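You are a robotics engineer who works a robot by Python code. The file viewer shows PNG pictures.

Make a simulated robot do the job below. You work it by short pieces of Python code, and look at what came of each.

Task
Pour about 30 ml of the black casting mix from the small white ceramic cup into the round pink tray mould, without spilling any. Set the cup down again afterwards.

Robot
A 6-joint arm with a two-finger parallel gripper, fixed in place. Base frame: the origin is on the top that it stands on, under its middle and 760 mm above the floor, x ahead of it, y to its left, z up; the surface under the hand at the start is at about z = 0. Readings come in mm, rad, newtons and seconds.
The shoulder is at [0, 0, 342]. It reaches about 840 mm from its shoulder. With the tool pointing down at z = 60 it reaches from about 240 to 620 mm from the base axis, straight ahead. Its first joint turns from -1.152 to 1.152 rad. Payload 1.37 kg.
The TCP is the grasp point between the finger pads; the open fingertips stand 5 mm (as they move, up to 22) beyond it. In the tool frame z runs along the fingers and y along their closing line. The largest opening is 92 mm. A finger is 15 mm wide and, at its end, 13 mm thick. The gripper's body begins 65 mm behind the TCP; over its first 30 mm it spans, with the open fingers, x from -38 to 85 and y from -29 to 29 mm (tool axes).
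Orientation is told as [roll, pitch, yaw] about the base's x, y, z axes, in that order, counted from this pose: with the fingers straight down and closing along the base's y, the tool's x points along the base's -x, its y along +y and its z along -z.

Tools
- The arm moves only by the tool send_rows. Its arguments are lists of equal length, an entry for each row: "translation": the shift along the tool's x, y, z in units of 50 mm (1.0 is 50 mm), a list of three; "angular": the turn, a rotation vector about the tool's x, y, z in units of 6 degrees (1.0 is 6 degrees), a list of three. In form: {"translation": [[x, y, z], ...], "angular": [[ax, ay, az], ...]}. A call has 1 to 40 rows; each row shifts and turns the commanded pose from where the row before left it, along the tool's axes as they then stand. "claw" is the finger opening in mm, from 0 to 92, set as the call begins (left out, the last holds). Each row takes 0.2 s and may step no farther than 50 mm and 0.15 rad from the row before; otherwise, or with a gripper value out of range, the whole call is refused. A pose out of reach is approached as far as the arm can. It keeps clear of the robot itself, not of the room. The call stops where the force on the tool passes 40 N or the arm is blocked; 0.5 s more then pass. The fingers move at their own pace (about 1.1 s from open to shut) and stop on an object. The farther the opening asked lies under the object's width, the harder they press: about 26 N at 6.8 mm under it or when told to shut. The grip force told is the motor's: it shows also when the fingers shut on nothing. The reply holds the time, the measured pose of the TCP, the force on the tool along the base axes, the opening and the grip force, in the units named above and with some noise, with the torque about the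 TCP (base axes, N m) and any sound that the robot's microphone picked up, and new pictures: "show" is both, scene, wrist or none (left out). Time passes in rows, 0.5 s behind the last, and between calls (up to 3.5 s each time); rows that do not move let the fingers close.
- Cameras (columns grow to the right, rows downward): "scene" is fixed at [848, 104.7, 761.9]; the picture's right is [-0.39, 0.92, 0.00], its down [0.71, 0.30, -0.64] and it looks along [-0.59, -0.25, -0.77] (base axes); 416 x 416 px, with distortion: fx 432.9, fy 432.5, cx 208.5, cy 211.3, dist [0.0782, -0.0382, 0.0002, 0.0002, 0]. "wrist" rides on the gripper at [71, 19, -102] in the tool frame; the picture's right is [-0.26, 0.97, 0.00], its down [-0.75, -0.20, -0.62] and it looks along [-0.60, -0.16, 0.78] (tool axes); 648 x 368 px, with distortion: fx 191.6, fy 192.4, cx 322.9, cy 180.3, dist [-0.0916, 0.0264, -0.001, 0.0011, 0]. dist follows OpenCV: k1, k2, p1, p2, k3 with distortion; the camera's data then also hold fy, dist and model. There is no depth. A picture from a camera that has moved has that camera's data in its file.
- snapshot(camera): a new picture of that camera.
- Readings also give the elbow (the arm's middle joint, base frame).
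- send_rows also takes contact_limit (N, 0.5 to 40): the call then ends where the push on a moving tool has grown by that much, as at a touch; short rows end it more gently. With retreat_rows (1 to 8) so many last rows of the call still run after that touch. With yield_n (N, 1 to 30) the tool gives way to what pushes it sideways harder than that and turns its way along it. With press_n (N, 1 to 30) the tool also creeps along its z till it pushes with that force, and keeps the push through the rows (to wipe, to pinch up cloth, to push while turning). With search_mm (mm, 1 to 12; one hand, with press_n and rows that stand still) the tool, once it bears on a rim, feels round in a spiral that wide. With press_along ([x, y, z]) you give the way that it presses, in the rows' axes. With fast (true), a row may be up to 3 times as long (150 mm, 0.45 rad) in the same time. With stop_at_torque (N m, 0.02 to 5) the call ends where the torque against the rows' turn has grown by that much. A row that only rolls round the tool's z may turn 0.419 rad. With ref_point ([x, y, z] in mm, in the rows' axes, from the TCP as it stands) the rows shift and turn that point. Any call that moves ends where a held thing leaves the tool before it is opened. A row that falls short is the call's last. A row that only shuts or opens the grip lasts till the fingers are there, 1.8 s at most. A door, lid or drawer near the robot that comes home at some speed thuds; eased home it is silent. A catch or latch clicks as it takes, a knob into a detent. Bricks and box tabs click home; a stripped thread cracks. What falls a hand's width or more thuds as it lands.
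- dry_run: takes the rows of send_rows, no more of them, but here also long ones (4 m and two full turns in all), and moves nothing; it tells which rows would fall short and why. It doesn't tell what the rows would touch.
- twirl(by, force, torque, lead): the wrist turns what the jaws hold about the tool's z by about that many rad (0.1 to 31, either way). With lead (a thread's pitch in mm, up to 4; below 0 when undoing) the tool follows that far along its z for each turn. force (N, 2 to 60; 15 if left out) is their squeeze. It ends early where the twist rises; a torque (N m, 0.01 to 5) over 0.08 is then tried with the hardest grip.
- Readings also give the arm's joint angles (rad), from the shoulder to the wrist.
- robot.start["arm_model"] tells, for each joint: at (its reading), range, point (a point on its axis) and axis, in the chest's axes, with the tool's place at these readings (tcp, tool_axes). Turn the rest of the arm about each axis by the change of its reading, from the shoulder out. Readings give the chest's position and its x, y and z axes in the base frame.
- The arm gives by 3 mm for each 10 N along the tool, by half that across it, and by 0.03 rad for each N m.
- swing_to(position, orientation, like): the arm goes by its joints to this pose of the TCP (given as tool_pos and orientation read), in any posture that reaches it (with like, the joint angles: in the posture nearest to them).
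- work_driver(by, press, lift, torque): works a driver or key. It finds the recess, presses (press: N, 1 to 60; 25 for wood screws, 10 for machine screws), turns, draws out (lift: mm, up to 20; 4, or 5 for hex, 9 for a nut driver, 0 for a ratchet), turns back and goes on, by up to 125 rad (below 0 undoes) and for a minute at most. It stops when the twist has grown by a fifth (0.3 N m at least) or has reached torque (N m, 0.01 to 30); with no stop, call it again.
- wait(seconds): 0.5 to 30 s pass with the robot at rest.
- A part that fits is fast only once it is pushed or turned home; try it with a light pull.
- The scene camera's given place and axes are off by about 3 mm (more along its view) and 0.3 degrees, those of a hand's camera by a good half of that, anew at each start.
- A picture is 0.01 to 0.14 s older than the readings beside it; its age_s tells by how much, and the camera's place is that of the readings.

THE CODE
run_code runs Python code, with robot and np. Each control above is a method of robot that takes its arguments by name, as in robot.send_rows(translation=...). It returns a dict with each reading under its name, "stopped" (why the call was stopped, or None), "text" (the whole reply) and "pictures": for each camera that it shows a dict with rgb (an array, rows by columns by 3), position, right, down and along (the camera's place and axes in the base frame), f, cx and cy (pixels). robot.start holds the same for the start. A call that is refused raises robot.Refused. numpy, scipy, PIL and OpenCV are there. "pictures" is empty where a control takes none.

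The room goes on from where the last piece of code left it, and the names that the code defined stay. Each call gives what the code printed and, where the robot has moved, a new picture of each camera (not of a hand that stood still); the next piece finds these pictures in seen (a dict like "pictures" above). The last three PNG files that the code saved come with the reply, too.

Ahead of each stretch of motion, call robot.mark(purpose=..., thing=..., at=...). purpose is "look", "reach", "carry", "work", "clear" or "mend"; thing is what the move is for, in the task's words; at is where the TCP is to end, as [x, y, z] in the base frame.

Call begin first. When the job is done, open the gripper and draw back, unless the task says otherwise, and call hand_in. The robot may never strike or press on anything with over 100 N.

Request:
begin()

```text
The code runs in /workdir/runs/start0.
time_s: 0.0
tool_pos: [285.0, -258.2, 358.4]
orientation: [0.0, -0.001, 0.0]
ft_force: [0.5, -0.8, -0.1]
torque: [-0.01, 0.0, 0.02]
finger_gap: 91.9
grip_force: 0.0
joint angles: [0.738, 0.284, 0.0, 1.847, 0.0, 1.011, -0.738]
elbow: [94.5, -85.5, 677.4]
chest position: [-0.3, -0.6, 342.6]
chest axes: [[1.0, 0.0, 0.0], [0.0, 1.0, 0.0], [0.0, 0.0, 1.0]]
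at 0 s; pictures: scene, wrist
```

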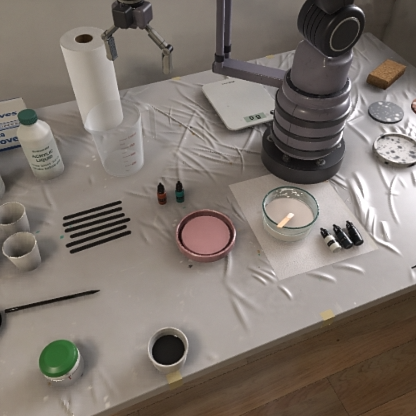

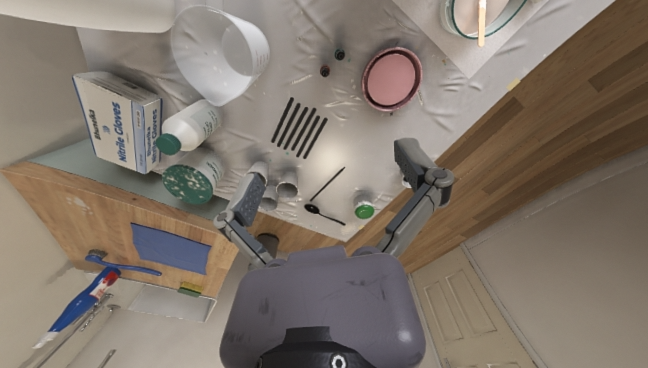

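```python
import numpy as np, cv2
from PIL import Image
s=robot.start
for k,v in s.items():
    if k!='pictures': print(k,v)
for k,p in s['pictures'].items():
    print(k,{a:b for a,b in p.items() if a!='rgb'})
def crop(p,box,sc,name):
    im=Image.fromarray(np.asarray(p['rgb']).astype(np.uint8)).crop(box)
    im=im.resize((int(im.width*sc),int(im.height*sc)),Image.BICUBIC); im.save(name)
crop(s['pictures']['scene'],(0,0,416,416),3,'a.png')
crop(s['pictures']['scene'],(130,310,210,390),12,'b.png')
crop(s['pictures']['wrist'],(0,0,648,368),2.5,'c.png')
```

```text
stopped None
text time_s: 0.0
tool_pos: [285.0, -258.2, 358.4]
orientation: [0.0, -0.001, 0.0]
ft_force: [0.5, -0.8, -0.1]
torque: [-0.01, 0.0, 0.02]
finger_gap: 91.9
grip_force: 0.0
joint angles: [0.738, 0.284, 0.0, 1.847, 0.0, 1.011, -0.738]
elbow: [94.5, -85.5, 677.4]
chest position: [-0.3, -0.6, 342.6]
chest axes: [[1.0, 0.0, 0.0], [0.0, 1.0, 0.0], [0.0, 0.0, 1.0]]
time_s 0.0
tool_pos [285.0, -258.2, 358.4]
orientation [0.0, -0.001, 0.0]
ft_force [0.5, -0.8, -0.1]
torque [-0.01, 0.0, 0.02]
finger_gap 91.9
grip_force 0.0
joint angles [0.738, 0.284, 0.0, 1.847, 0.0, 1.011, -0.738]
elbow [94.5, -85.5, 677.4]
chest position [-0.3, -0.6, 342.6]
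chest axes [[1.0, 0.0, 0.0], [0.0, 1.0, 0.0], [0.0, 0.0, 1.0]]
arm_model {'at': [0.73862, 0.28449, 0.0, 1.84726, -0.00035, 1.01002, -0.73845], 'range': [[-1.11701, 1.11701], [-1.46608, 2.05949], [0.0, 0.0], [0.03491, 2.56563], [-2.86234, 2.86234], [-2.00713, 2.00713], [-3.00197, 3.00197]], 'point': [[0.0, 0.0, -122.0], [0.0, 0.0, 0.0], [22.3, -20.3, 103.2], [96.0, -87.4, 335.5], [164.4, -149.7, 313.3], [284.3, -258.9, 211.5], [284.3, -258.9, 143.5]], 'axis': [[0.0, 0.0, -1.0], [0.6733, 0.7394, 0.0], [0.0, 0.0, 0.0], [0.6733, 0.7394, 0.0], [0.6261, -0.5701, -0.532], [0.6731, 0.7395, -0.0003], [-0.0003, -0.0002, -1.0]], 'slides': [False, False, False, False, False, False, False], 'tcp': [284.2, -258.9, 17.5], 'tool_axes': [[-1.0, -0.0001, 0.0003], [-0.0001, 1.0, -0.0002], [-0.0003, -0.0002, -1.0]]}
scene {'position': array([848. , 104.7, 761.9]), 'right': array([-0.3896,  0.921 ,  0.    ]), 'down': array([ 0.7077,  0.2994, -0.64  ]), 'along': array([-0.5894, -0.2493, -0.7684]), 'f': 432.9, 'cx': 208.5, 'cy': 211.3, 'fy': 432.5, 'dist': array([ 0.0782, -0.0382,  0.0002,  0.0002,  0.    ]), 'model': 'radial', 'age_s': 0.025}
wrist {'position': array([ 213.9, -239.8,  462. ]), 'right': array([ 2.627e-01,  9.649e-01, -3.000e-04]), 'down': array([ 0.7534, -0.205 ,  0.6248]), 'along': array([ 0.6028, -0.1644, -0.7808]), 'f': 191.6, 'cx': 322.9, 'cy': 180.3, 'fy': 192.4, 'dist': array([-0.0916,  0.0264, -0.001 ,  0.0011,  0.    ]), 'model': 'radial', 'age_s': 0.047}
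at 0 s; pictures: a.png, b.png, c.png
```

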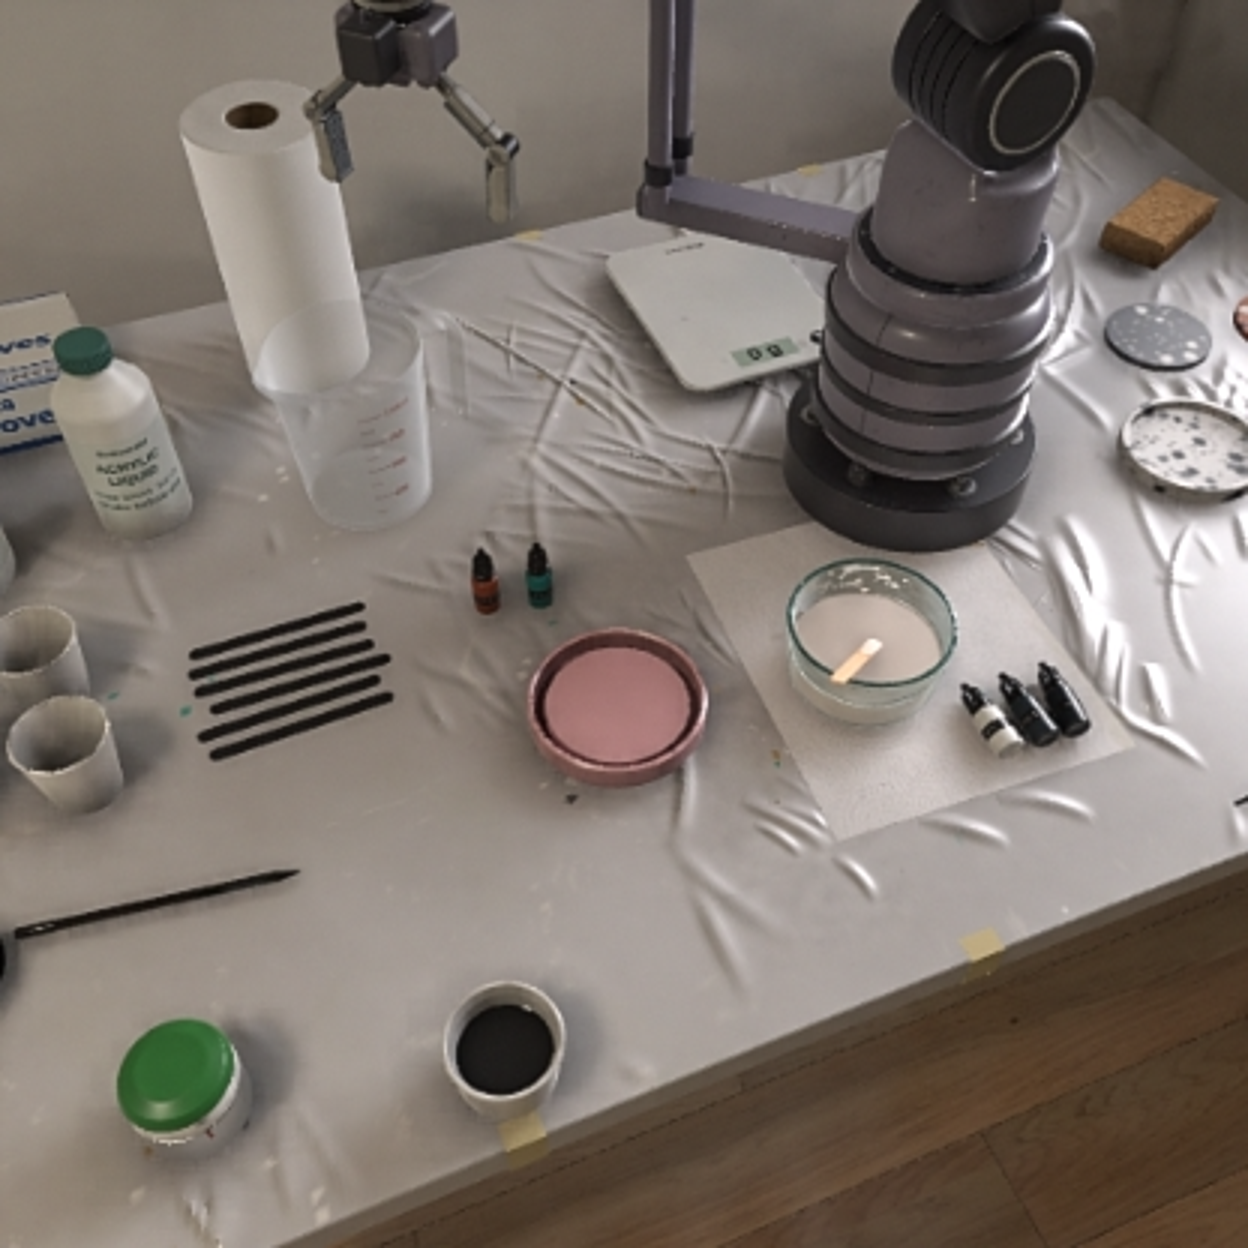

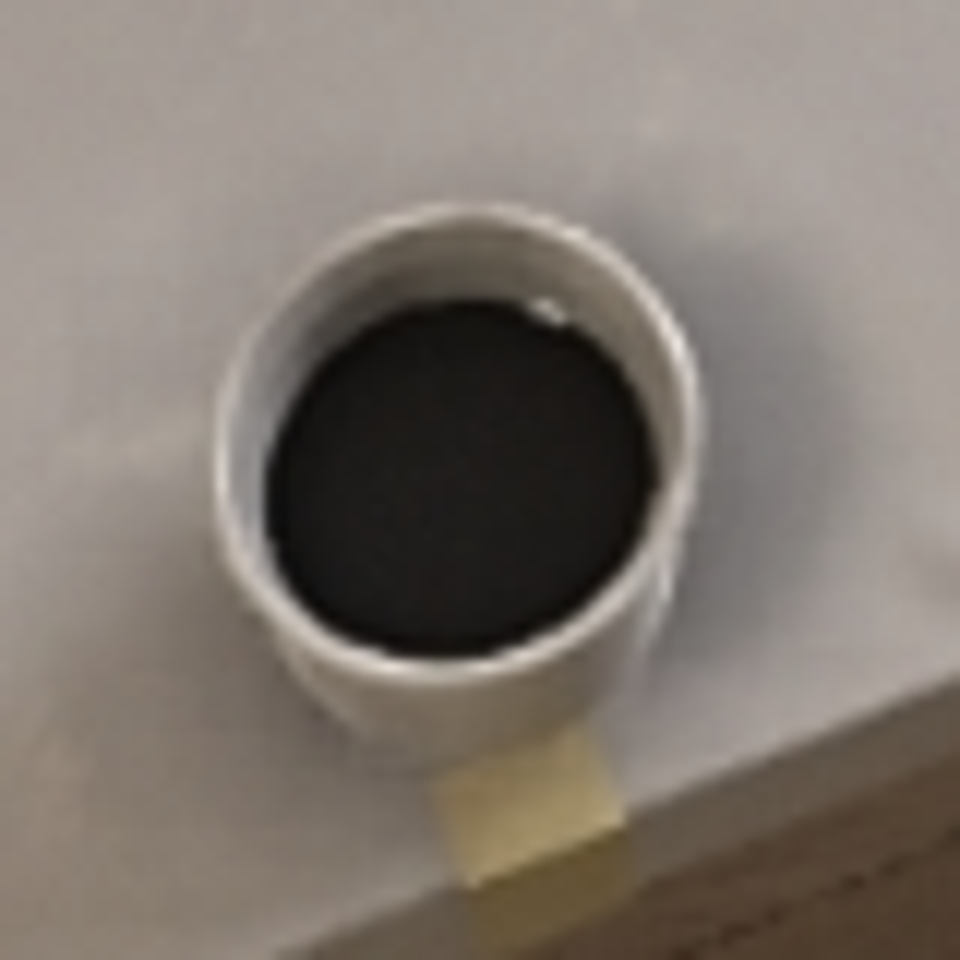

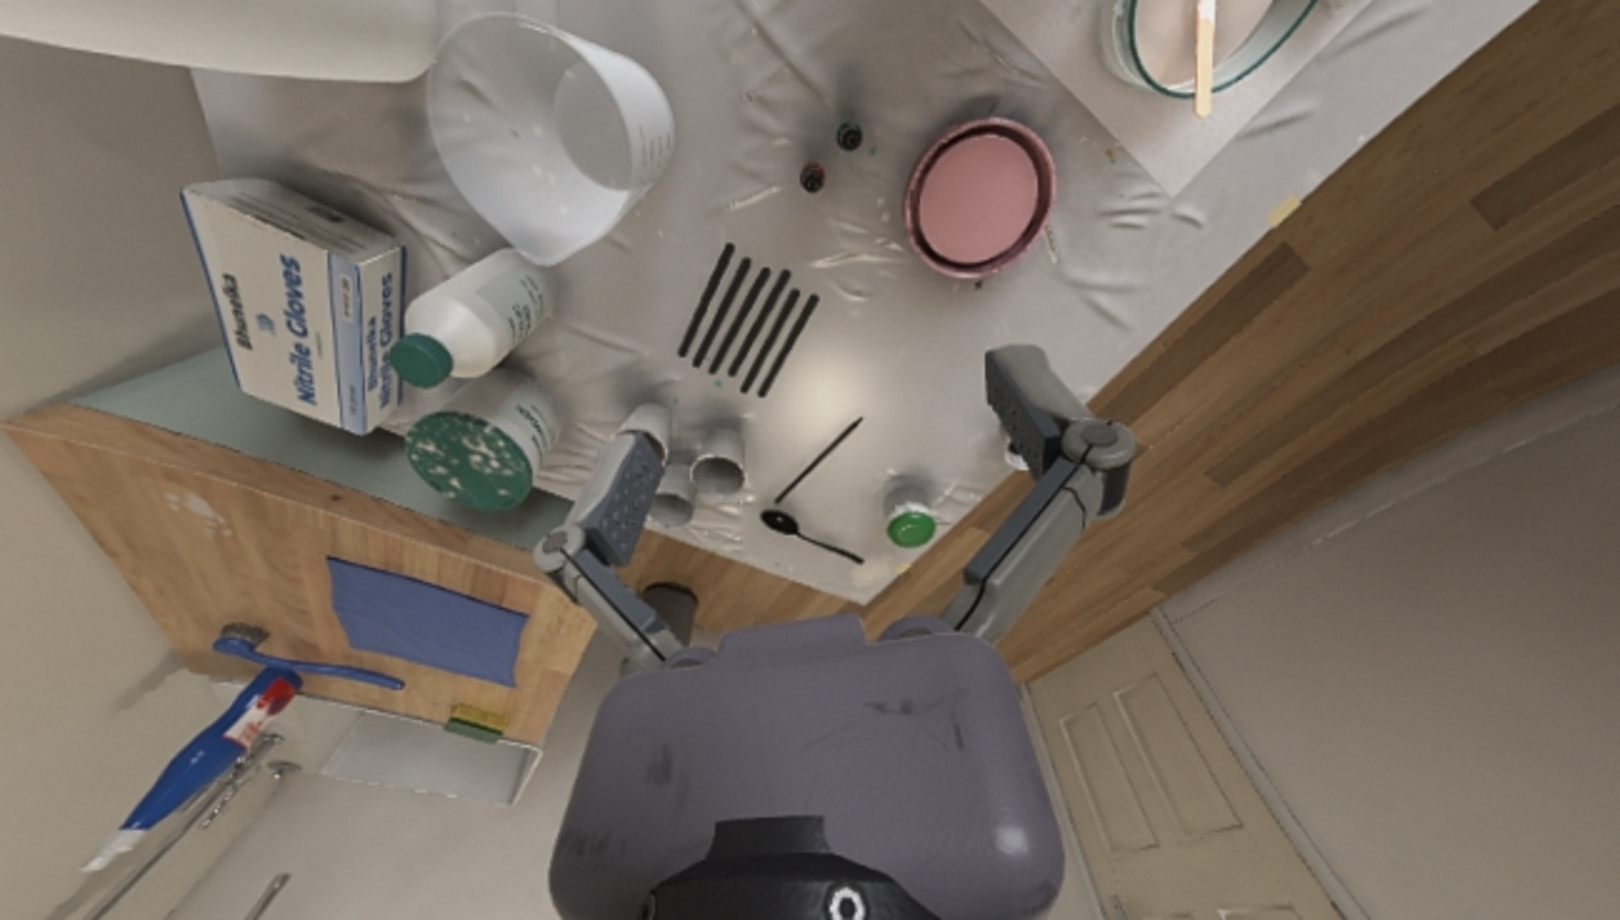

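```python
def K(p): return np.array([[p['f'],0,p['cx']],[0,p['fy'],p['cy']],[0,0,1.]])
def Rc(p):
    R=np.array([p['right'],p['down'],p['along']],float)
    u,_,vt=np.linalg.svd(R); return u@vt
def proj(p,P):
    P=np.atleast_2d(np.asarray(P,float))
    c=(P-p['position'])@Rc(p).T
    uv,_=cv2.projectPoints(c.reshape(-1,1,3),np.zeros(3),np.zeros(3),K(p),np.asarray(p['dist'],float))
    return uv.reshape(-1,2)
def ray(p,uv):
    uv=np.atleast_2d(np.asarray(uv,float))
    n=cv2.undistortPointsIter(uv.reshape(-1,1,2),K(p),np.asarray(p['dist'],float),None,None,(3,100,1e-9)).reshape(-1,2)
    d=np.c_[n,np.ones(len(n))]@Rc(p); return d/np.linalg.norm(d,axis=1)[:,None]
def atz(p,uv,z):
    d=ray(p,uv); t=(z-p['position'][2])/d[:,2]; return p['position']+d*t[:,None]
def tri(obs):
    A=np.zeros((3,3));b=np.zeros(3)
    for p,uv in obs:
        d=ray(p,uv)[0];M=np.eye(3)-np.outer(d,d);A+=M;b+=M@p['position']
    X=np.linalg.solve(A,b)
    return X,[np.round(proj(p,X)[0]-uv,1) for p,uv in obs]
def avg(cam,n=8):
    ps=[robot.snapshot(camera=cam)['pictures'][cam] for i in range(n)]
    p=dict(ps[-1]); p['rgb']=np.mean([np.asarray(q['rgb'],float) for q in ps],0)
    for k in ('position','right','down','along'): p[k]=np.mean([q[k] for q in ps],0)
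    return p
S0=avg('scene',12); W0=avg('wrist',12)
r=robot.snapshot(camera='scene'); print(r['text'])
crop(S0,(130,310,210,390),12,'a.png')
crop(S0,(166,196,246,276),12,'b.png')
crop(W0,(350,40,440,130),10,'c.png')
print(atz(S0,[(168,346.5)],55),atz(S0,[(206,233.5)],20))
```

```text
taken
[[603.98960947 -72.21202302  55.        ]] [[ 337.95667922 -116.84975662   20.        ]]
at 0 s; pictures: a.png, b.png, c.png
```

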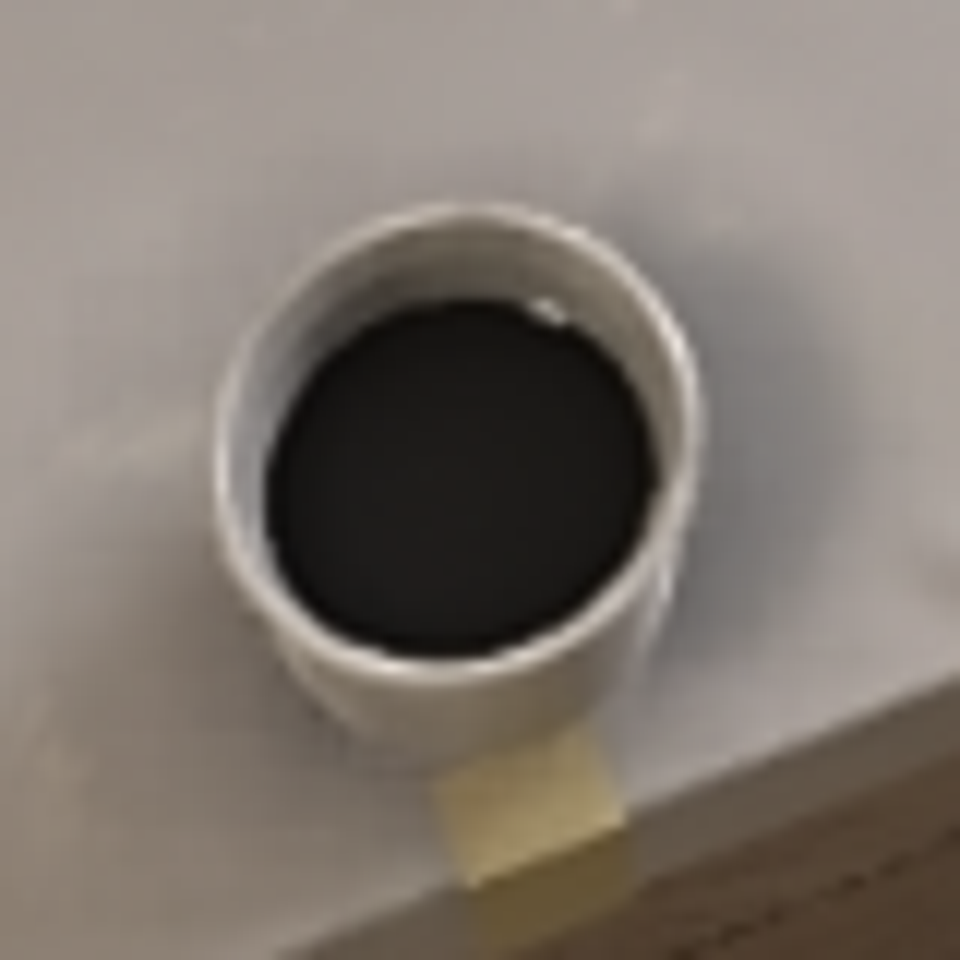

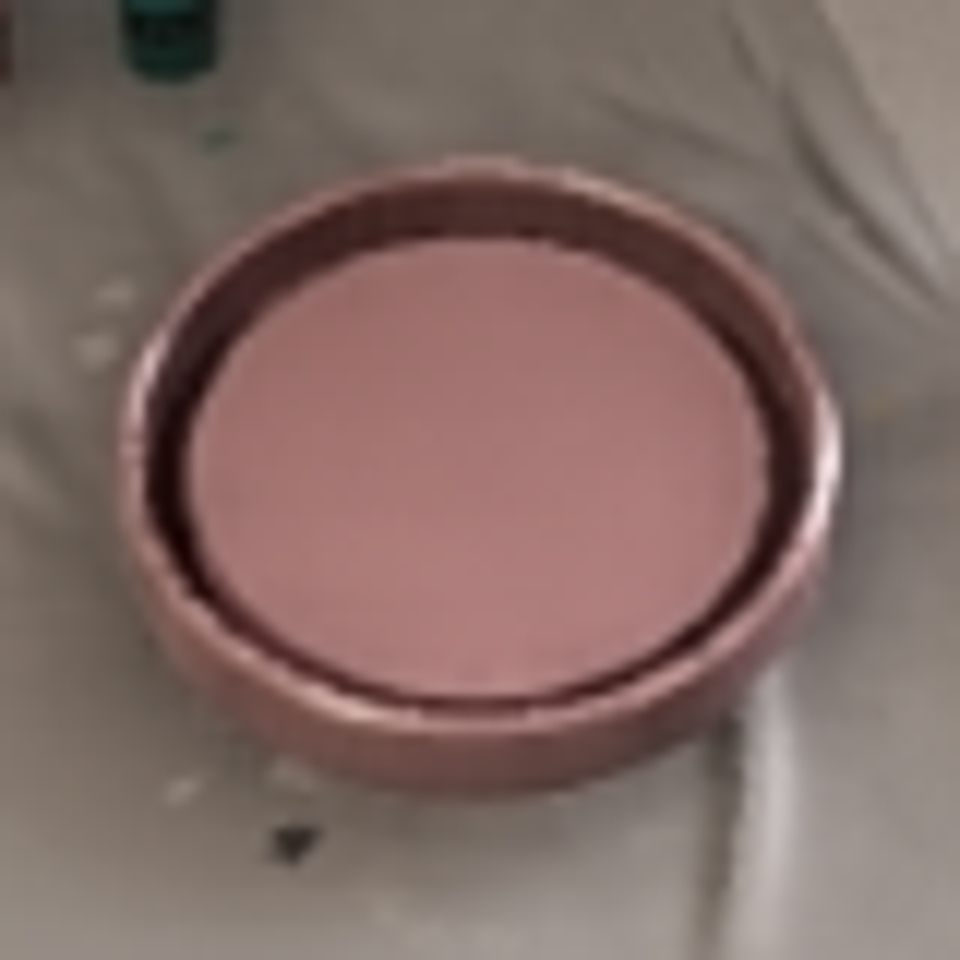

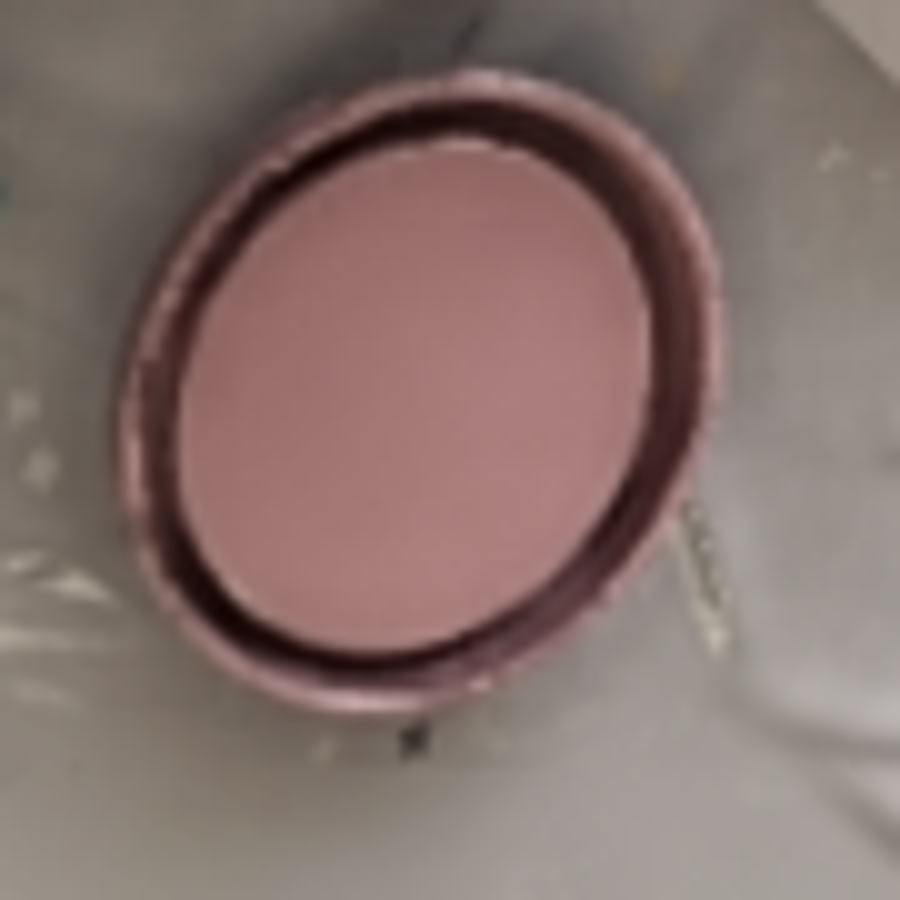

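```python
from scipy.optimize import least_squares
np.set_printoptions(precision=2,suppress=True)
def px(pts,box,sc): return np.array(pts,float)/sc+np.array(box[:2])-0.5
def fitc(obs,x0,zfix=None):
    def res(x):
        z=x[3] if zfix is None else zfix
        return np.concatenate([np.linalg.norm(atz(p,uv,z)[:,:2]-x[:2],axis=1)-x[2] for p,uv in obs])
    r=least_squares(res,x0 if zfix is None else x0[:3]); return r.x,np.sqrt(np.mean(r.fun**2))
mS=px([(480,166),(300,208),(180,315),(132,440),(170,585),(280,685),(470,725),(650,680),(775,585),(828,460),(790,330),(660,210)],(166,196),12)
mW=px([(470,80),(330,110),(215,210),(150,340),(130,450),(170,595),(250,680),(350,705),(480,685),(600,595),(680,480),(714,320),(680,180),(580,98)],(350,40),10)
print('mould rim',fitc([(S0,mS),(W0,mW)],[338,-117,60,20]))
pS=px([(490,238),(330,270),(225,360),(188,470),(225,580),(330,665),(480,697),(630,660),(735,570),(768,465),(730,350),(630,268)],(166,196),12)
pW=px([(450,138),(330,168),(230,260),(182,390),(182,490),(230,590),(370,652),(500,610),(600,510),(650,360),(630,250),(560,168)],(350,40),10)
print('plateau',fitc([(S0,pS),(W0,pW)],[338,-117,50,15]))
print('speck',tri([(S0,px([(292,843)],(166,196),12)[0]),(W0,px([(413,741)],(350,40),10)[0])]))
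print('paper corner',tri([(S0,px([(836,843)],(0,0),3)[0]),(W0,px([(1175,196)],(0,0),2.5)[0])]))
print('tape',tri([(S0,px([(981,945)],(0,0),3)[0]),(W0,px([(1283,211)],(0,0),2.5)[0])]))
print('brush',tri([(S0,px([(299,872)],(0,0),3)[0]),(W0,px([(862,418)],(0,0),2.5)[0])]))
print('green lid',tri([(S0,px([(176,1070)],(0,0),3)[0]),(W0,px([(911,529)],(0,0),2.5)[0])]))
print('orange top',tri([(S0,px([(482,550)],(0,0),3)[0]),(W0,px([(815,183)],(0,0),2.5)[0])]))
print('teal top',tri([(S0,px([(537,544)],(0,0),3)[0]),(W0,px([(852,140)],(0,0),2.5)[0])]))
print('stick top',tri([(S0,px([(836,680)],(0,0),3)[0]),(W0,px([(1203,114)],(0,0),2.5)[0])]))
cS=px([(470,210),(350,245),(260,335),(222,460),(245,570),(320,645),(440,675),(560,640),(650,555),(695,420),(660,310),(575,235)],(130,310),12)
lS=px([(460,298),(360,328),(295,395),(266,480),(280,560),(600,348),(640,410),(657,470)],(130,310),12)
for z in (40,50,60,70): print(z,'cup',fitc([(S0,cS)],[600,-70,30],z),'liq',fitc([(S0,lS)],[600,-70,30],z-20))
bS=px([(350,735),(420,765),(600,700)],(130,310),12); print(atz(S0,bS,0))
print('edge',atz(S0,px([(275,1245),(520,1146),(985,958),(1245,852)],(0,0),3),0))
crop(W0,(380,150,440,210),15,'c.png')
```

```text
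mould rim (array([ 333.05, -120.28,   62.44,   18.59]), np.float64(0.8913651599457028))
plateau (array([ 333.11, -120.1 ,   51.78,   11.72]), np.float64(0.4647381116664318))
speck (array([ 413.29, -121.15,   -1.01]), [array([ 0., -0.]), array([-0.,  0.])])
paper corner (array([374.01,  58.93,  -0.85]), [array([ 1. , -0.4]), array([-1. ,  0.7])])
tape (array([411.  , 162.97,   0.31]), [array([ 0.2, -0.1]), array([-0.2,  0.1])])
brush (array([ 535.91, -262.32,    2.3 ]), [array([-0.5, -0.1]), array([ 0.3, -0.2])])
green lid (array([ 686.17, -233.5 ,   50.55]), [array([-0.1, -0. ]), array([ 0., -0.])])
orange top (array([ 275.73, -252.81,   60.93]), [array([0.6, 0. ]), array([-0.5,  0.5])])
teal top (array([ 254.58, -218.84,   60.97]), [array([ 0.1, -0. ]), array([-0.1,  0.1])])
stick top (array([297.47,  24.99,  69.05]), [array([ 0.1, -0.1]), array([-0.2,  0.1])])
40 cup (array([598.02, -77.17,  33.67]), np.float64(0.40449098459905997)) liq (array([596.95, -78.73,  28.13]), np.float64(0.31506722679120186))
50 cup (array([601.48, -74.65,  33.2 ]), np.float64(0.3988878403325414)) liq (array([600.34, -76.26,  27.75]), np.float64(0.3108204654111082))
60 cup (array([604.95, -72.13,  32.74]), np.float64(0.39328469606605704)) liq (array([603.72, -73.79,  27.37]), np.float64(0.30657370403100265))
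70 cup (array([608.41, -69.61,  32.27]), np.float64(0.3876815517995418)) liq (array([607.11, -71.32,  26.99]), np.float64(0.3023269426508453))
[[629.81 -81.66   0.  ]
 [629.7  -70.39   0.  ]
 [611.33 -50.43   0.  ]]
edge [[ 733.67 -150.59    0.  ]
 [ 636.54  -51.      0.  ]
 [ 418.84  166.98    0.  ]
 [ 276.14  305.88    0.  ]]
at 0 s; pictures: c.png
```

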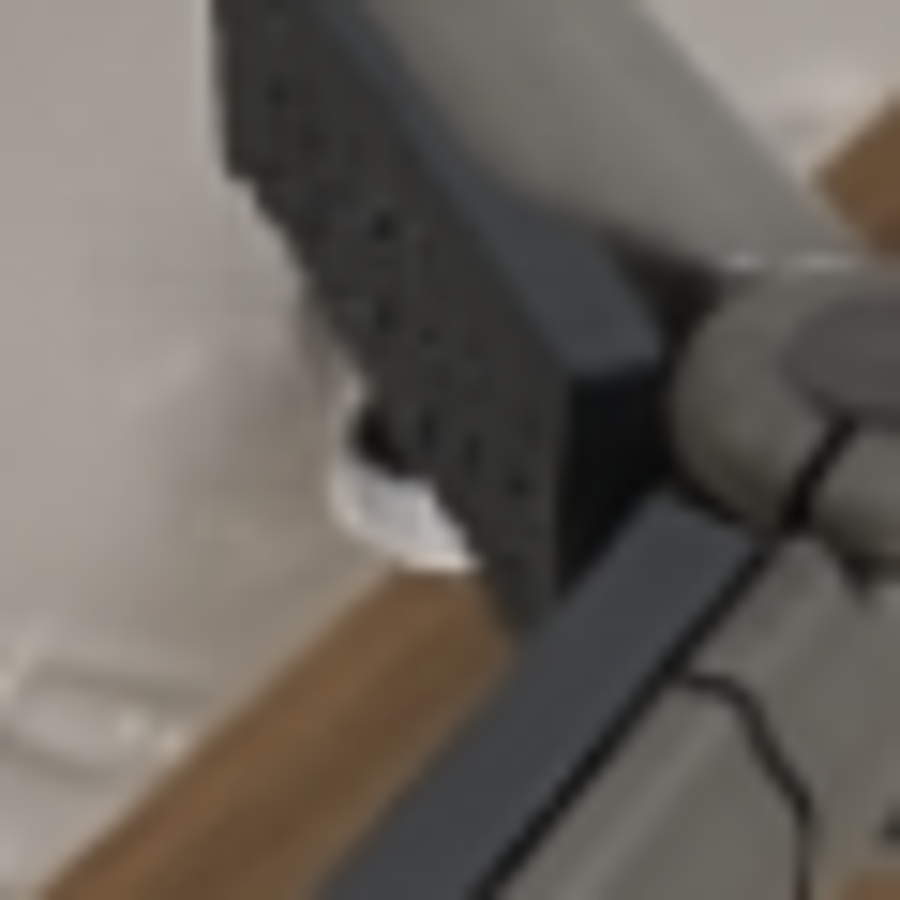

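```python
cW=px([(352,390),(335,440),(340,500),(380,545),(450,563)],(380,150),15)
print('cup rim',fitc([(S0,cS),(W0,cW)],[600,-70,33,60]))
lW=px([(352,435),(375,465),(420,478)],(380,150),15)
print('liq',fitc([(S0,lS),(W0,lW)],[600,-70,28,40]))
from scipy.spatial.transform import Rotation as Rot
am=robot.start['arm_model']; chest=np.array([0,0,342.])
def fk(q,links=False):
    R=np.eye(3);t=np.zeros(3);pts=[]
    for i in range(7):
        a=np.array(am['axis'][i]);pt=np.array(am['point'][i])
        pts.append(R@pt+t+chest)
        if np.linalg.norm(a)<.5: continue
        Ri=Rot.from_rotvec(a/np.linalg.norm(a)*(q[i]-am['at'][i])).as_matrix()
        t=R@(pt-Ri@pt)+t; R=R@Ri
    P=R@np.array(am['tcp'])+t+chest; A=R@np.array(am['tool_axes']).T
    return (P,A,np.array(pts)) if links else (P,A)
idx=[0,1,3,4,5,6]
lo=np.array([am['range'][i][0] for i in idx]);hi=np.array([am['range'][i][1] for i in idx])
def full(x): q=np.zeros(7);q[idx]=x;return q
def ik(P,A,q0):
    def res(x):
        p,a=fk(full(x)); return np.r_[(p-P),200*Rot.from_matrix(a@A.T).as_rotvec()]
    r=least_squares(res,np.clip(np.array(q0)[idx],lo+1e-4,hi-1e-4),bounds=(lo,hi)); return full(r.x),np.linalg.norm(r.fun)
print(fk(am['at'],True))
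import inspect
print([m for m in dir(robot) if not m.startswith('_')])
```

```text
cup rim (array([598.36, -77.36,  33.87,  40.58]), np.float64(0.5500439881967569))
liq (array([597.79, -77.85,  27.78,  23.35]), np.float64(0.49466956470045))
(array([ 284.2, -258.9,  359.5]), array([[-1., -0., -0.],
       [-0.,  1., -0.],
       [ 0., -0., -1.]]), array([[   0. ,    0. ,  220. ],
       [   0. ,    0. ,  342. ],
       [  22.3,  -20.3,  445.2],
       [  96. ,  -87.4,  677.5],
       [ 164.4, -149.7,  655.3],
       [ 284.3, -258.9,  553.5],
       [ 284.3, -258.9,  485.5]]))
['Refused', 'start']
at 0 s; pictures: none, as the robot has not moved
```

```python
R0=np.diag([-1.,1,-1])
def ori(yaw,a):  # degrees; a>0: fingers lean outward
    return Rot.from_euler('z',yaw,degrees=True).as_matrix()@Rot.from_euler('y',-a,degrees=True).as_matrix()@R0
def pose(r): return np.array(r['tool_pos'],float),Rot.from_euler('xyz',r['orientation']).as_matrix()@R0
def rows(cur,ps):
    T=[];A=[];P,R=cur
    for p,r in ps:
        T.append((R.T@(p-P)/50).tolist()); A.append((np.degrees(Rot.from_matrix(R.T@r).as_rotvec())/6).tolist()); P,R=p,r
    return dict(translation=T,angular=A)
def ease(n,f=0.3):
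    t=(np.arange(n)+.5)/n; v=np.minimum(1,np.minimum(t,1-t)/f); v=np.sin(v*np.pi/2); return np.cumsum(v)/v.sum()
def line(a,b,n):
    rv=Rot.from_matrix(b[1]@a[1].T).as_rotvec()
    return [(a[0]+(b[0]-a[0])*s,Rot.from_rotvec(rv*s).as_matrix()@a[1]) for s in ease(n)]
print('cam pos mean',W0['position'], 'tcp est',W0['position']-R0@np.array([71,19,-102]))
cmd=(np.array([284.7,-258.6,359.2]),R0.copy())
Rg=ori(-7.4,15); G=np.array([598,-77.3,28]); pre=(G-85*Rg[:,2],Rg)
for P,R in [pre,(G,Rg),(np.array([310,-112,70.]),ori(-19.8,-15)),(np.array([320,-115,65.]),ori(-19.8,-50)),(np.array([320,-115,65.]),ori(-19.8,-70))]:
    q,e=ik(P,R,[0.2,0.8,0,1.3,0,1,0]); print(q,round(e,2),fk(q,True)[2][[3,5]].round().tolist())
rw=rows(cmd,line(cmd,pre,13)); print(np.linalg.norm(rw['translation'],axis=1))
print(robot.dry_run(**rows(cmd,[pre,(G,Rg),(G+[0,0,60],Rg),(np.array([310,-112,70.]),ori(-19.8,15)),(np.array([320,-115,65.]),ori(-19.8,-65))]))['text'])
```

```text
cam pos mean [ 213.9 -239.8  462. ] tcp est [ 284.9 -258.8  360. ]
[ 0.13  1.05  0.    1.39 -0.    0.44  0.  ] 0.0 [[324.0, -42.0, 493.0], [526.0, -68.0, 298.0]]
[ 0.13  1.28  0.    1.18 -0.    0.42  0.  ] 0.0 [[349.0, -45.0, 415.0], [548.0, -71.0, 215.0]]
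[ 0.35  0.93  0.    2.05 -0.    0.42 -0.  ] 0.0 [[288.0, -104.0, 531.0], [357.0, -129.0, 257.0]]
[0.35 1.22 0.   1.5  0.   1.29 0.  ] 0.0 [[327.0, -118.0, 435.0], [460.0, -165.0, 190.0]]
[0.35 1.43 0.   1.21 0.   1.73 0.  ] 0.0 [[338.0, -122.0, 363.0], [492.0, -177.0, 131.0]]
[0.17 0.47 0.7  0.82 0.83 0.83 0.83 0.83 0.83 0.82 0.7  0.47 0.17]
would fall short: row 4 (row 4: the arm can't take that pose from this posture; short by 145.0 mm and 0.105 rad; another posture of the arm reaches the last pose)
at 0 s; pictures: scene, wrist
```

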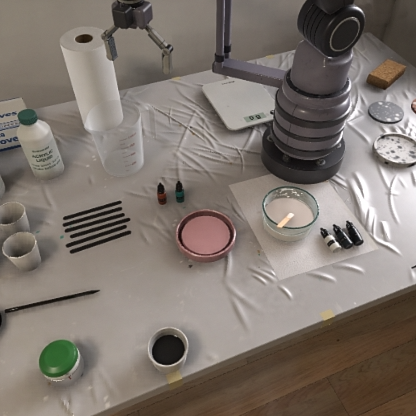

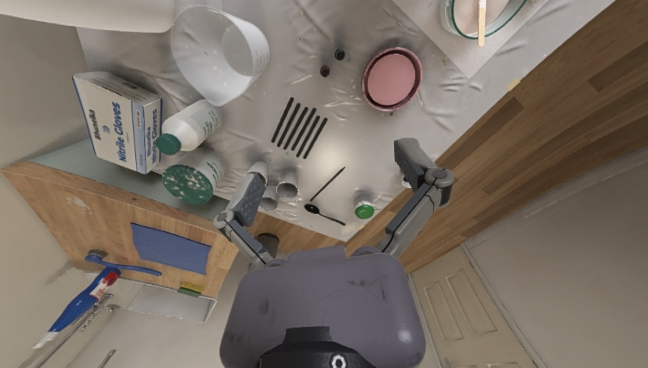

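```python
M=np.array([333.1,-120.2,0])
def pourpose(yaw,a,th,lipz,lipoff=0,rl=35,dz=17):
    d=np.array([np.cos(np.radians(yaw)),np.sin(np.radians(yaw)),0]);t=np.radians(th)
    lip=M+d*lipoff+[0,0,lipz]
    return lip-d*(rl*np.cos(t)+dz*np.sin(t))-np.array([0,0,-rl*np.sin(t)+dz*np.cos(t)]),ori(yaw,a-th)
for yaw,a in [(-19.8,15),(-19.8,5),(-19.8,0),(-60,0),(-110,0),(-110,15),(70,15),(25,0)]:
    print('yaw',yaw,'a',a)
    q=[0.2,1.2,0,1.2,0,.6,0]
    q,e=ik(G,ori(yaw+12.4,a),q);print('  grasp',q,round(e,1))
    for th,lz in [(0,90),(15,75),(30,62),(50,50),(65,42),(75,42)]:
        q,e=ik(*pourpose(yaw,a,th,lz),q);print('  ',th,q,round(e,1))
```

```text
yaw -19.8 a 15
  grasp [ 0.13  1.28  0.    1.18 -0.    0.42  0.  ] 0.0
   0 [ 0.35  0.9   0.    2.46 -0.   -0.48 -0.  ] 0.0
   15 [ 0.35  0.89  0.    2.3  -0.   -0.04 -0.  ] 0.0
   30 [ 0.35  0.94  0.    2.1  -0.    0.36 -0.  ] 0.0
   50 [ 0.35  1.06  0.    1.82 -0.    0.87 -0.  ] 0.0
   65 [ 0.35  1.2   0.    1.58 -0.    1.23 -0.  ] 0.0
   75 [ 0.35  1.29  0.    1.43 -0.    1.47 -0.  ] 0.0
yaw -19.8 a 5
  grasp [ 0.13  1.36  0.    0.95 -0.    0.75  0.  ] 0.0
   0 [ 0.35  0.87  0.    2.35 -0.   -0.17 -0.  ] 0.0
   15 [ 0.35  0.91  0.    2.17 -0.    0.24 -0.  ] 0.0
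   30 [ 0.35  0.99  0.    1.97 -0.    0.62 -0.  ] 0.0
   50 [ 0.35  1.15  0.    1.68 -0.    1.1  -0.  ] 0.0
   65 [ 0.35  1.29  0.    1.44 -0.    1.45 -0.  ] 0.0
   75 [ 0.35  1.39  0.    1.29 -0.    1.68 -0.  ] 0.0
yaw -19.8 a 0
  grasp [0.13 1.42 0.   0.79 0.   0.93 0.  ] 0.0
   0 [ 0.35  0.87  0.    2.29 -0.   -0.02  0.  ] 0.0
   15 [ 0.35  0.93  0.    2.1  -0.    0.37 -0.  ] 0.0
   30 [ 0.35  1.03  0.    1.9  -0.    0.74 -0.  ] 0.0
   50 [ 0.35  1.19  0.    1.61 -0.    1.21 -0.  ] 0.0
   65 [ 0.35  1.34  0.    1.37 -0.    1.56 -0.  ] 0.0
   75 [ 0.35  1.44  0.    1.22 -0.    1.79 -0.  ] 0.0
yaw -60 a 0
  grasp [0.13 1.42 0.   0.79 0.   0.93 0.7 ] 0.0
   0 [0.28 0.88 0.   2.26 0.   0.01 0.77] 0.0
   15 [0.37 0.93 0.   2.11 0.5  0.34 0.18] 0.0
   30 [0.44 1.02 0.   1.95 0.47 0.68 0.16] 0.0
   50 [0.51 1.17 0.   1.7  0.45 1.11 0.15] 0.0
   65 [0.55 1.31 0.   1.5  0.46 1.43 0.16] 0.0
   75 [0.56 1.4  0.   1.37 0.47 1.64 0.17] 0.0
yaw -110 a 0
  grasp [0.13 1.42 0.   0.79 0.   0.93 1.57] 0.0
   0 [0.25 0.89 0.   2.15 0.   0.1  1.67] 0.0
   15 [0.38 0.92 0.   2.15 1.29 0.27 0.26] 0.0
   30 [0.51 0.99 0.   2.11 1.34 0.53 0.08] 0.0
   50 [0.66 1.12 0.   2.   1.25 0.88 0.02] 0.0
   65 [0.74 1.24 0.   1.89 1.18 1.14 0.01] 0.0
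   75 [0.78 1.32 0.   1.81 1.14 1.31 0.01] 0.0
yaw -110 a 15
  grasp [ 0.05  1.45  0.    0.75 -0.31  0.99  1.84] 0.0
   0 [ 0.11  0.91  0.    2.11 -0.98  0.31  2.77] 0.0
   15 [0.24 0.91 0.   2.15 0.   0.09 1.68] 0.0
   30 [0.38 0.93 0.   2.15 1.31 0.27 0.24] 0.0
   50 [0.56 1.02 0.   2.09 1.31 0.62 0.06] 0.0
   65 [0.67 1.12 0.   2.   1.23 0.88 0.03] 0.0
   75 [0.73 1.18 0.   1.93 1.18 1.06 0.03] 0.0
yaw 70 a 15
  grasp [ 0.21  1.44  0.    0.76  0.31  0.98 -1.83] 0.0
   0 [ 0.58  0.91  0.    2.12  0.99  0.31 -2.77] 0.0
   15 [ 0.45  0.91  0.    2.15  0.    0.09 -1.68] 0.0
   30 [ 0.31  0.93  0.    2.15 -1.3   0.27 -0.24] 0.0
   50 [ 0.14  1.02  0.    2.09 -1.3   0.62 -0.07] 0.0
   65 [ 0.02  1.12  0.    2.   -1.22  0.88 -0.03] 0.0
   75 [-0.04  1.18  0.    1.93 -1.17  1.06 -0.03] 0.0
yaw 25 a 0
  grasp [ 0.13  1.42  0.    0.79  0.    0.93 -0.78] 0.0
   0 [ 0.42  0.88  0.    2.25  0.    0.02 -0.86] 0.0
   15 [ 0.32  0.93  0.    2.12 -0.57  0.34 -0.2 ] 0.0
   30 [ 0.24  1.01  0.    1.96 -0.54  0.66 -0.17] 0.0
   50 [ 0.16  1.17  0.    1.72 -0.51  1.09 -0.16] 0.0
   65 [ 0.13  1.3   0.    1.53 -0.51  1.4  -0.17] 0.0
   75 [ 0.11  1.39  0.    1.4  -0.52  1.61 -0.18] 0.0
at 0 s; pictures: none, as the robot has not moved
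```

```python
for a in (0,3,6):
    Rg=ori(-7.4,a); pre=(G-85*Rg[:,2],Rg)
    ps=[pre,(G+[3,0,-4],Rg),(G+[0,0,60],Rg),(np.array([440,-125,85.]),ori(-15.9,a))]+[pourpose(-19.8,a,th,lz,10) for th,lz in [(15,75),(30,62),(50,50),(65,42),(75,42),(82,42)]]
    print(a,robot.dry_run(**rows(cmd,ps))['text'])
```

```text
0 every row is in reach
3 every row is in reach
6 every row is in reach
at 0 s; pictures: scene, wrist
```

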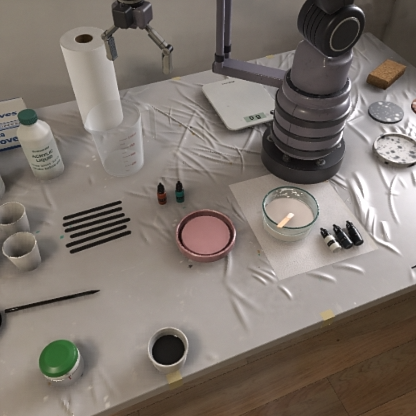

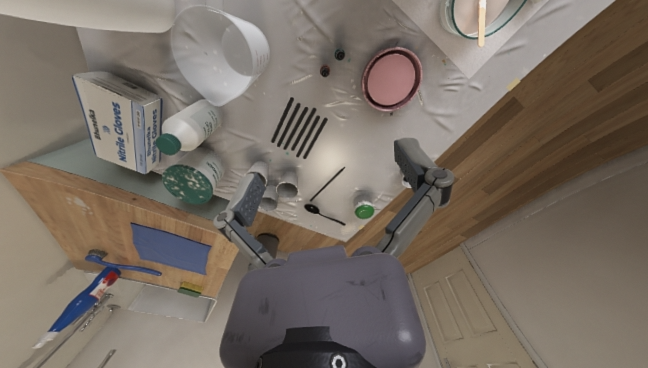

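```python
A0=5
Rg=ori(-7.4,A0); pre=(G-68*Rg[:,2],Rg)
def go(ps,**kw):
    global cmd,last
    last=robot.send_rows(**rows(cmd,ps),**kw)
    cmd=ps[-1] if not last['stopped'] else pose(last)
    print(last['text'].split('elbow')[0],'stopped',last['stopped'],'| cmd',cmd[0],np.round(Rot.from_matrix(cmd[1]@R0.T).as_euler('xyz'),4).tolist())
    extra=last['text'].split('chest axes')[-1].split('\n')[1:]
    if extra: print(extra)
    return last
robot.mark(purpose='reach',thing='small white ceramic cup',at=pre[0].round(1).tolist())
go(line(cmd,pre,14))
W1=avg('wrist',8); S1=avg('scene',4)
print(W1['position'],proj(W1,[598,-77,40]))
crop(W1,(0,0,648,368),2.5,'a.png')
c=proj(W1,[598,-77,30])[0].astype(int); bx1=(c[0]-55,c[1]-55,c[0]+55,c[1]+55); print(bx1)
crop(W1,bx1,10,'b.png')
```

```text
time_s: 3.2
tool_pos: [590.3, -77.3, 96.2]
orientation: [0.001, -0.083, -0.128]
ft_force: [-0.4, 0.5, 0.0]
torque: [0.01, -0.01, 0.0]
finger_gap: 91.9
grip_force: 0.0
joint angles: [0.133, 1.19, 0.0, 1.08, 0.003, 0.785, -0.007]
 stopped None | cmd [592.12 -76.54  95.74] [0.0, -0.0873, -0.1292]
[514.5 -50.1 191.1] [[327.03 135.13]]
(np.int64(271), np.int64(74), np.int64(381), np.int64(184))
at 3 s; pictures: scene, wrist, a.png, b.png
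```

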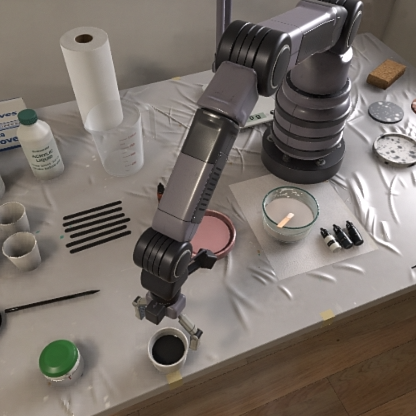

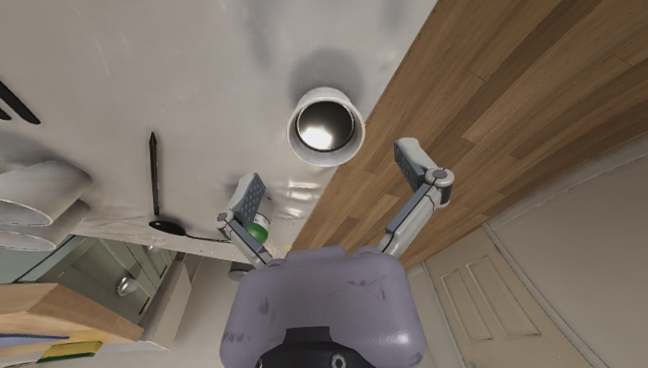

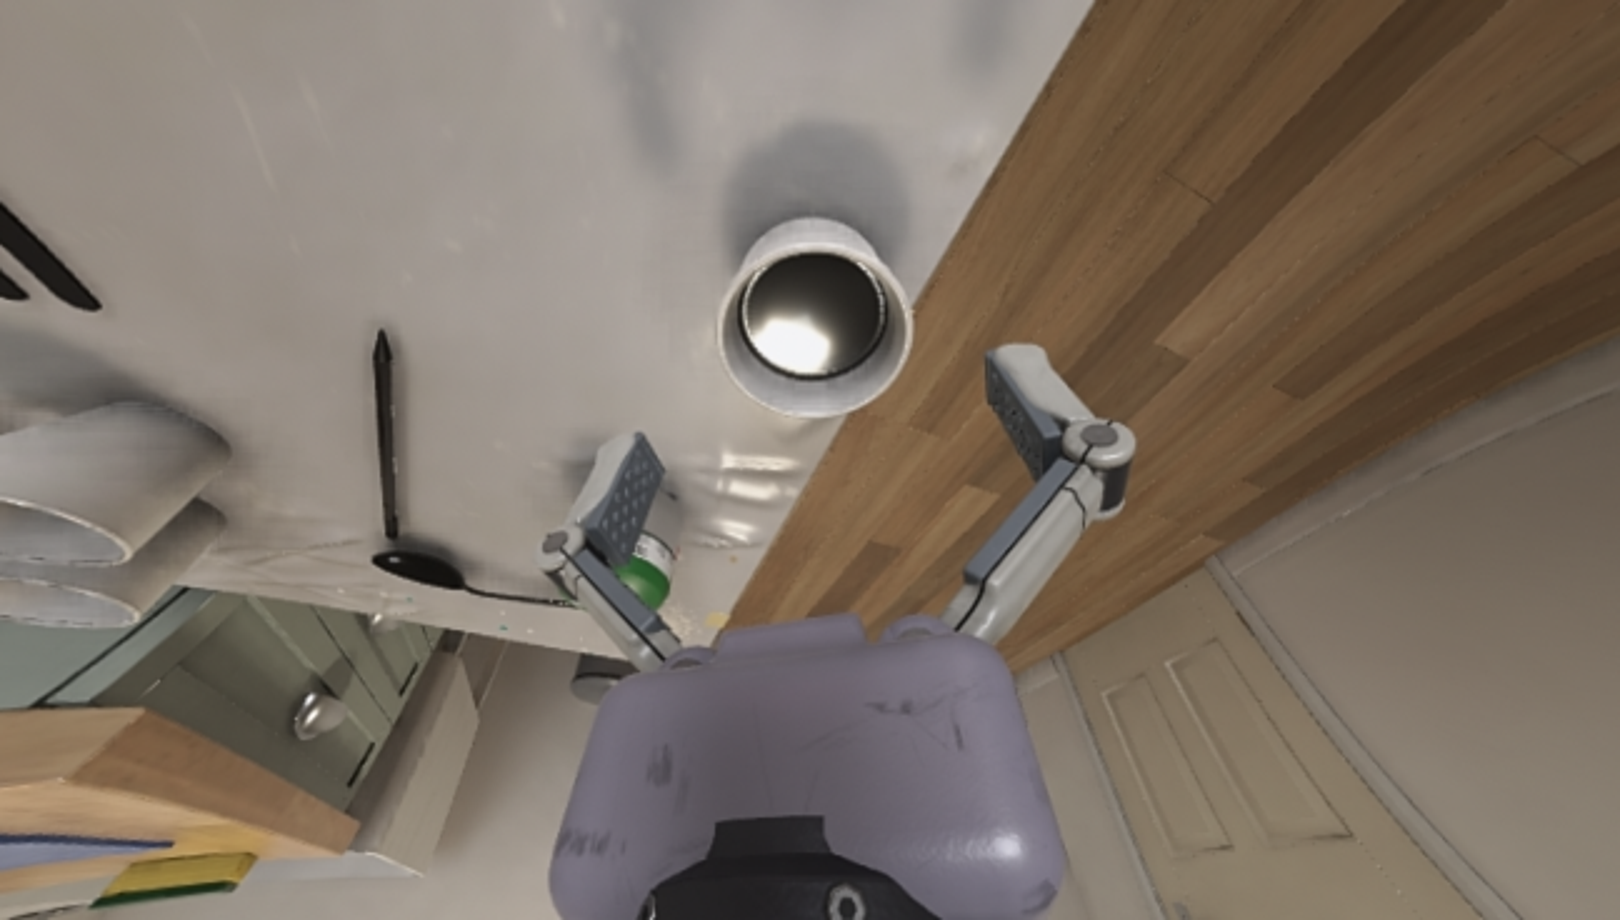

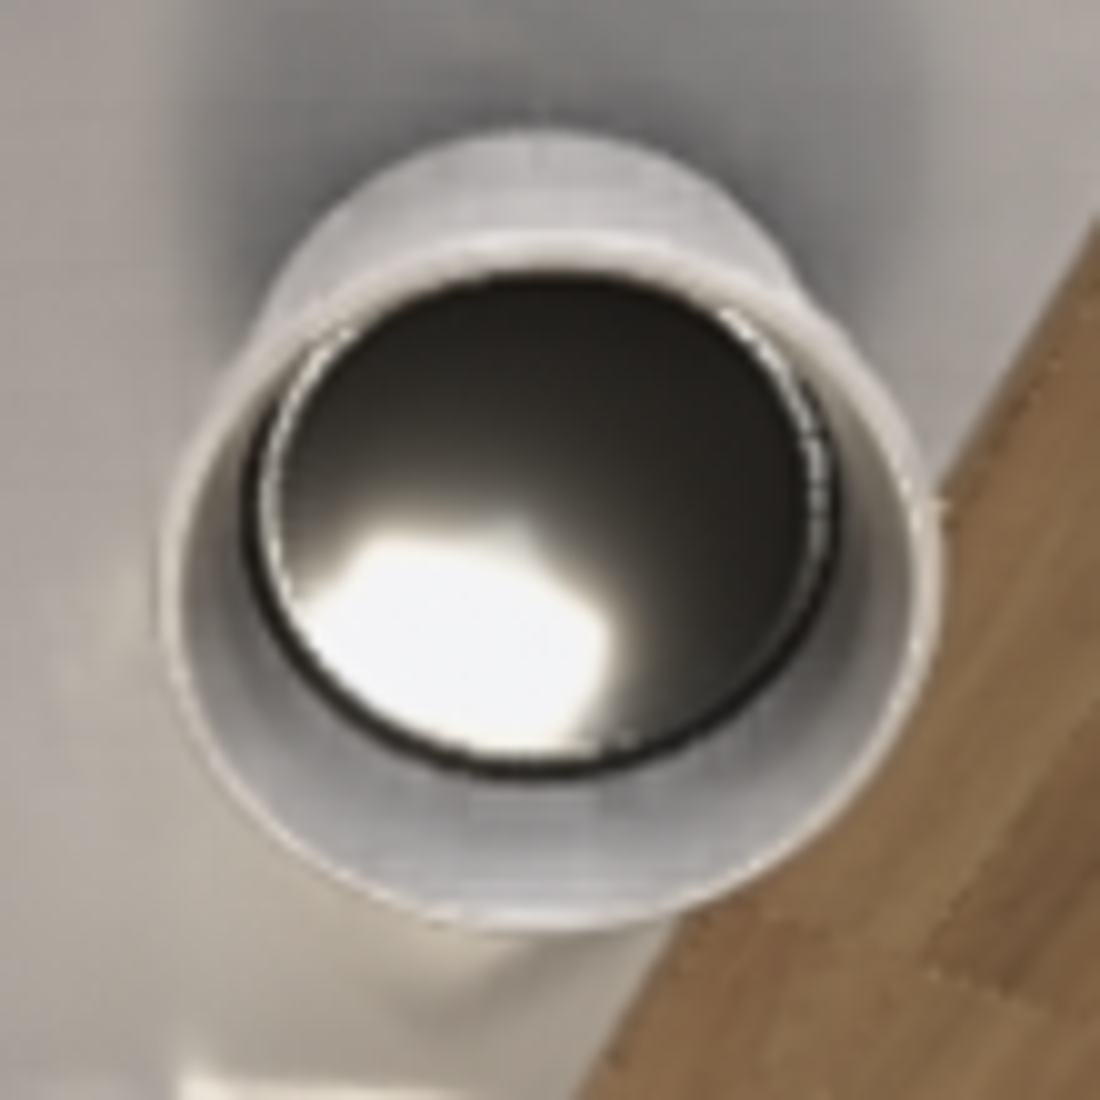

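```python
roW=px([(550,230),(380,265),(240,360),(178,480),(160,590),(190,730),(270,840),(400,912),(540,933),(690,908),(820,825),(905,715),(941,580),(915,445),(830,325),(700,252)],bx1,10)
rmW=px([(550,247),(380,285),(250,375),(190,480),(171,590),(200,728),(278,832),(402,903),(540,923),(688,898),(815,817),(895,710),(925,580),(900,450),(818,335),(695,270)],bx1,10)
lW1=px([(262,415),(240,500),(260,610),(320,700),(420,762),(530,785),(650,765),(750,700),(820,600),(841,500),(820,405)],bx1,10)
fW=px([(300,255),(360,190),(440,143),(540,126),(640,143),(720,192),(775,255)],bx1,10)
print('rim mid',fitc([(S0,cS),(W1,rmW)],[600,-70,33,45]))
print('liq',fitc([(S0,lS),(W1,lW1)],[600,-70,28,25]))
for z in (40,44,48,52): print(z,'outer',fitc([(W1,roW)],[600,-70,33],z),'mid',fitc([(W1,rmW)],[600,-70,33],z)[0],'scene',fitc([(S0,cS)],[600,-70,33],z)[0])
for z in (16,20,24,28): print(z,'liq',fitc([(W1,lW1)],[600,-70,33],z),'scene',fitc([(S0,lS)],[600,-70,33],z)[0])
for z in (0,3,6): print(z,'foot',fitc([(W1,fW)],[600,-70,33],z))
print('brush',tri([(S0,px([(299,872)],(0,0),3)[0]),(W0,px([(862,418)],(0,0),2.5)[0]),(W1,px([(382,329)],(0,0),2.5)[0])]))
# fingertips overlay
im=cv2.resize(W1['rgb'].astype(np.uint8)[120:260,200:470],None,fx=6,fy=6,interpolation=cv2.INTER_CUBIC)
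P,R=pose(last)
for y in (-46,46):
  for x in (-7.5,7.5):
    for z in (5,-25):
        u=(proj(W1,P+R@[x,y,z])[0]+.5-[200,120])*6; cv2.circle(im,tuple(int(a) for a in u),3,(255,0,0),-1)
Image.fromarray(im).save('a.png')
print(seen['wrist']['position'])
```

```text
rim mid (array([598.17, -78.07,  33.74,  40.37]), np.float64(0.6728345123311636))
liq (array([598.16, -78.42,  28.25,  23.91]), np.float64(0.6031626958739958))
40 outer (array([598.37, -78.74,  35.11]), np.float64(0.3103592473584475)) mid [598.42 -78.85  33.9 ] scene [598.02 -77.17  33.67]
44 outer (array([596.15, -77.98,  34.18]), np.float64(0.30214325139925585)) mid [596.19 -78.09  33.  ] scene [599.41 -76.16  33.48]
48 outer (array([593.93, -77.22,  33.26]), np.float64(0.293927255440057)) mid [593.97 -77.32  32.1 ] scene [600.79 -75.15  33.3 ]
52 outer (array([591.71, -76.46,  32.33]), np.float64(0.2857112594808658)) mid [591.75 -76.56  31.2 ] scene [602.18 -74.14  33.11]
16 liq (array([601.9 , -80.19,  29.95]), np.float64(0.12967535547384182)) scene [595.6  -79.72  28.28]
20 liq (array([599.9 , -79.5 ,  29.27]), np.float64(0.12671304010035667)) scene [596.95 -78.73  28.13]
24 liq (array([597.9 , -78.81,  28.58]), np.float64(0.12375072472688173)) scene [598.31 -77.74  27.98]
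28 liq (array([595.91, -78.13,  27.9 ]), np.float64(0.12078840935342149)) scene [599.66 -76.76  27.83]
0 foot (array([596.36, -77.98,  28.73]), np.float64(0.06303275260588469))
3 foot (array([595.08, -77.54,  28.28]), np.float64(0.06204322744720707))
6 foot (array([593.79, -77.11,  27.82]), np.float64(0.06105370228859881))
brush (array([ 534.9 , -262.36,    2.08]), [array([-0.2, -0.5]), array([ 0.2, -0.5]), array([1. , 1.3])])
[514.5 -50.1 191.1]
at 3 s; pictures: a.png
```

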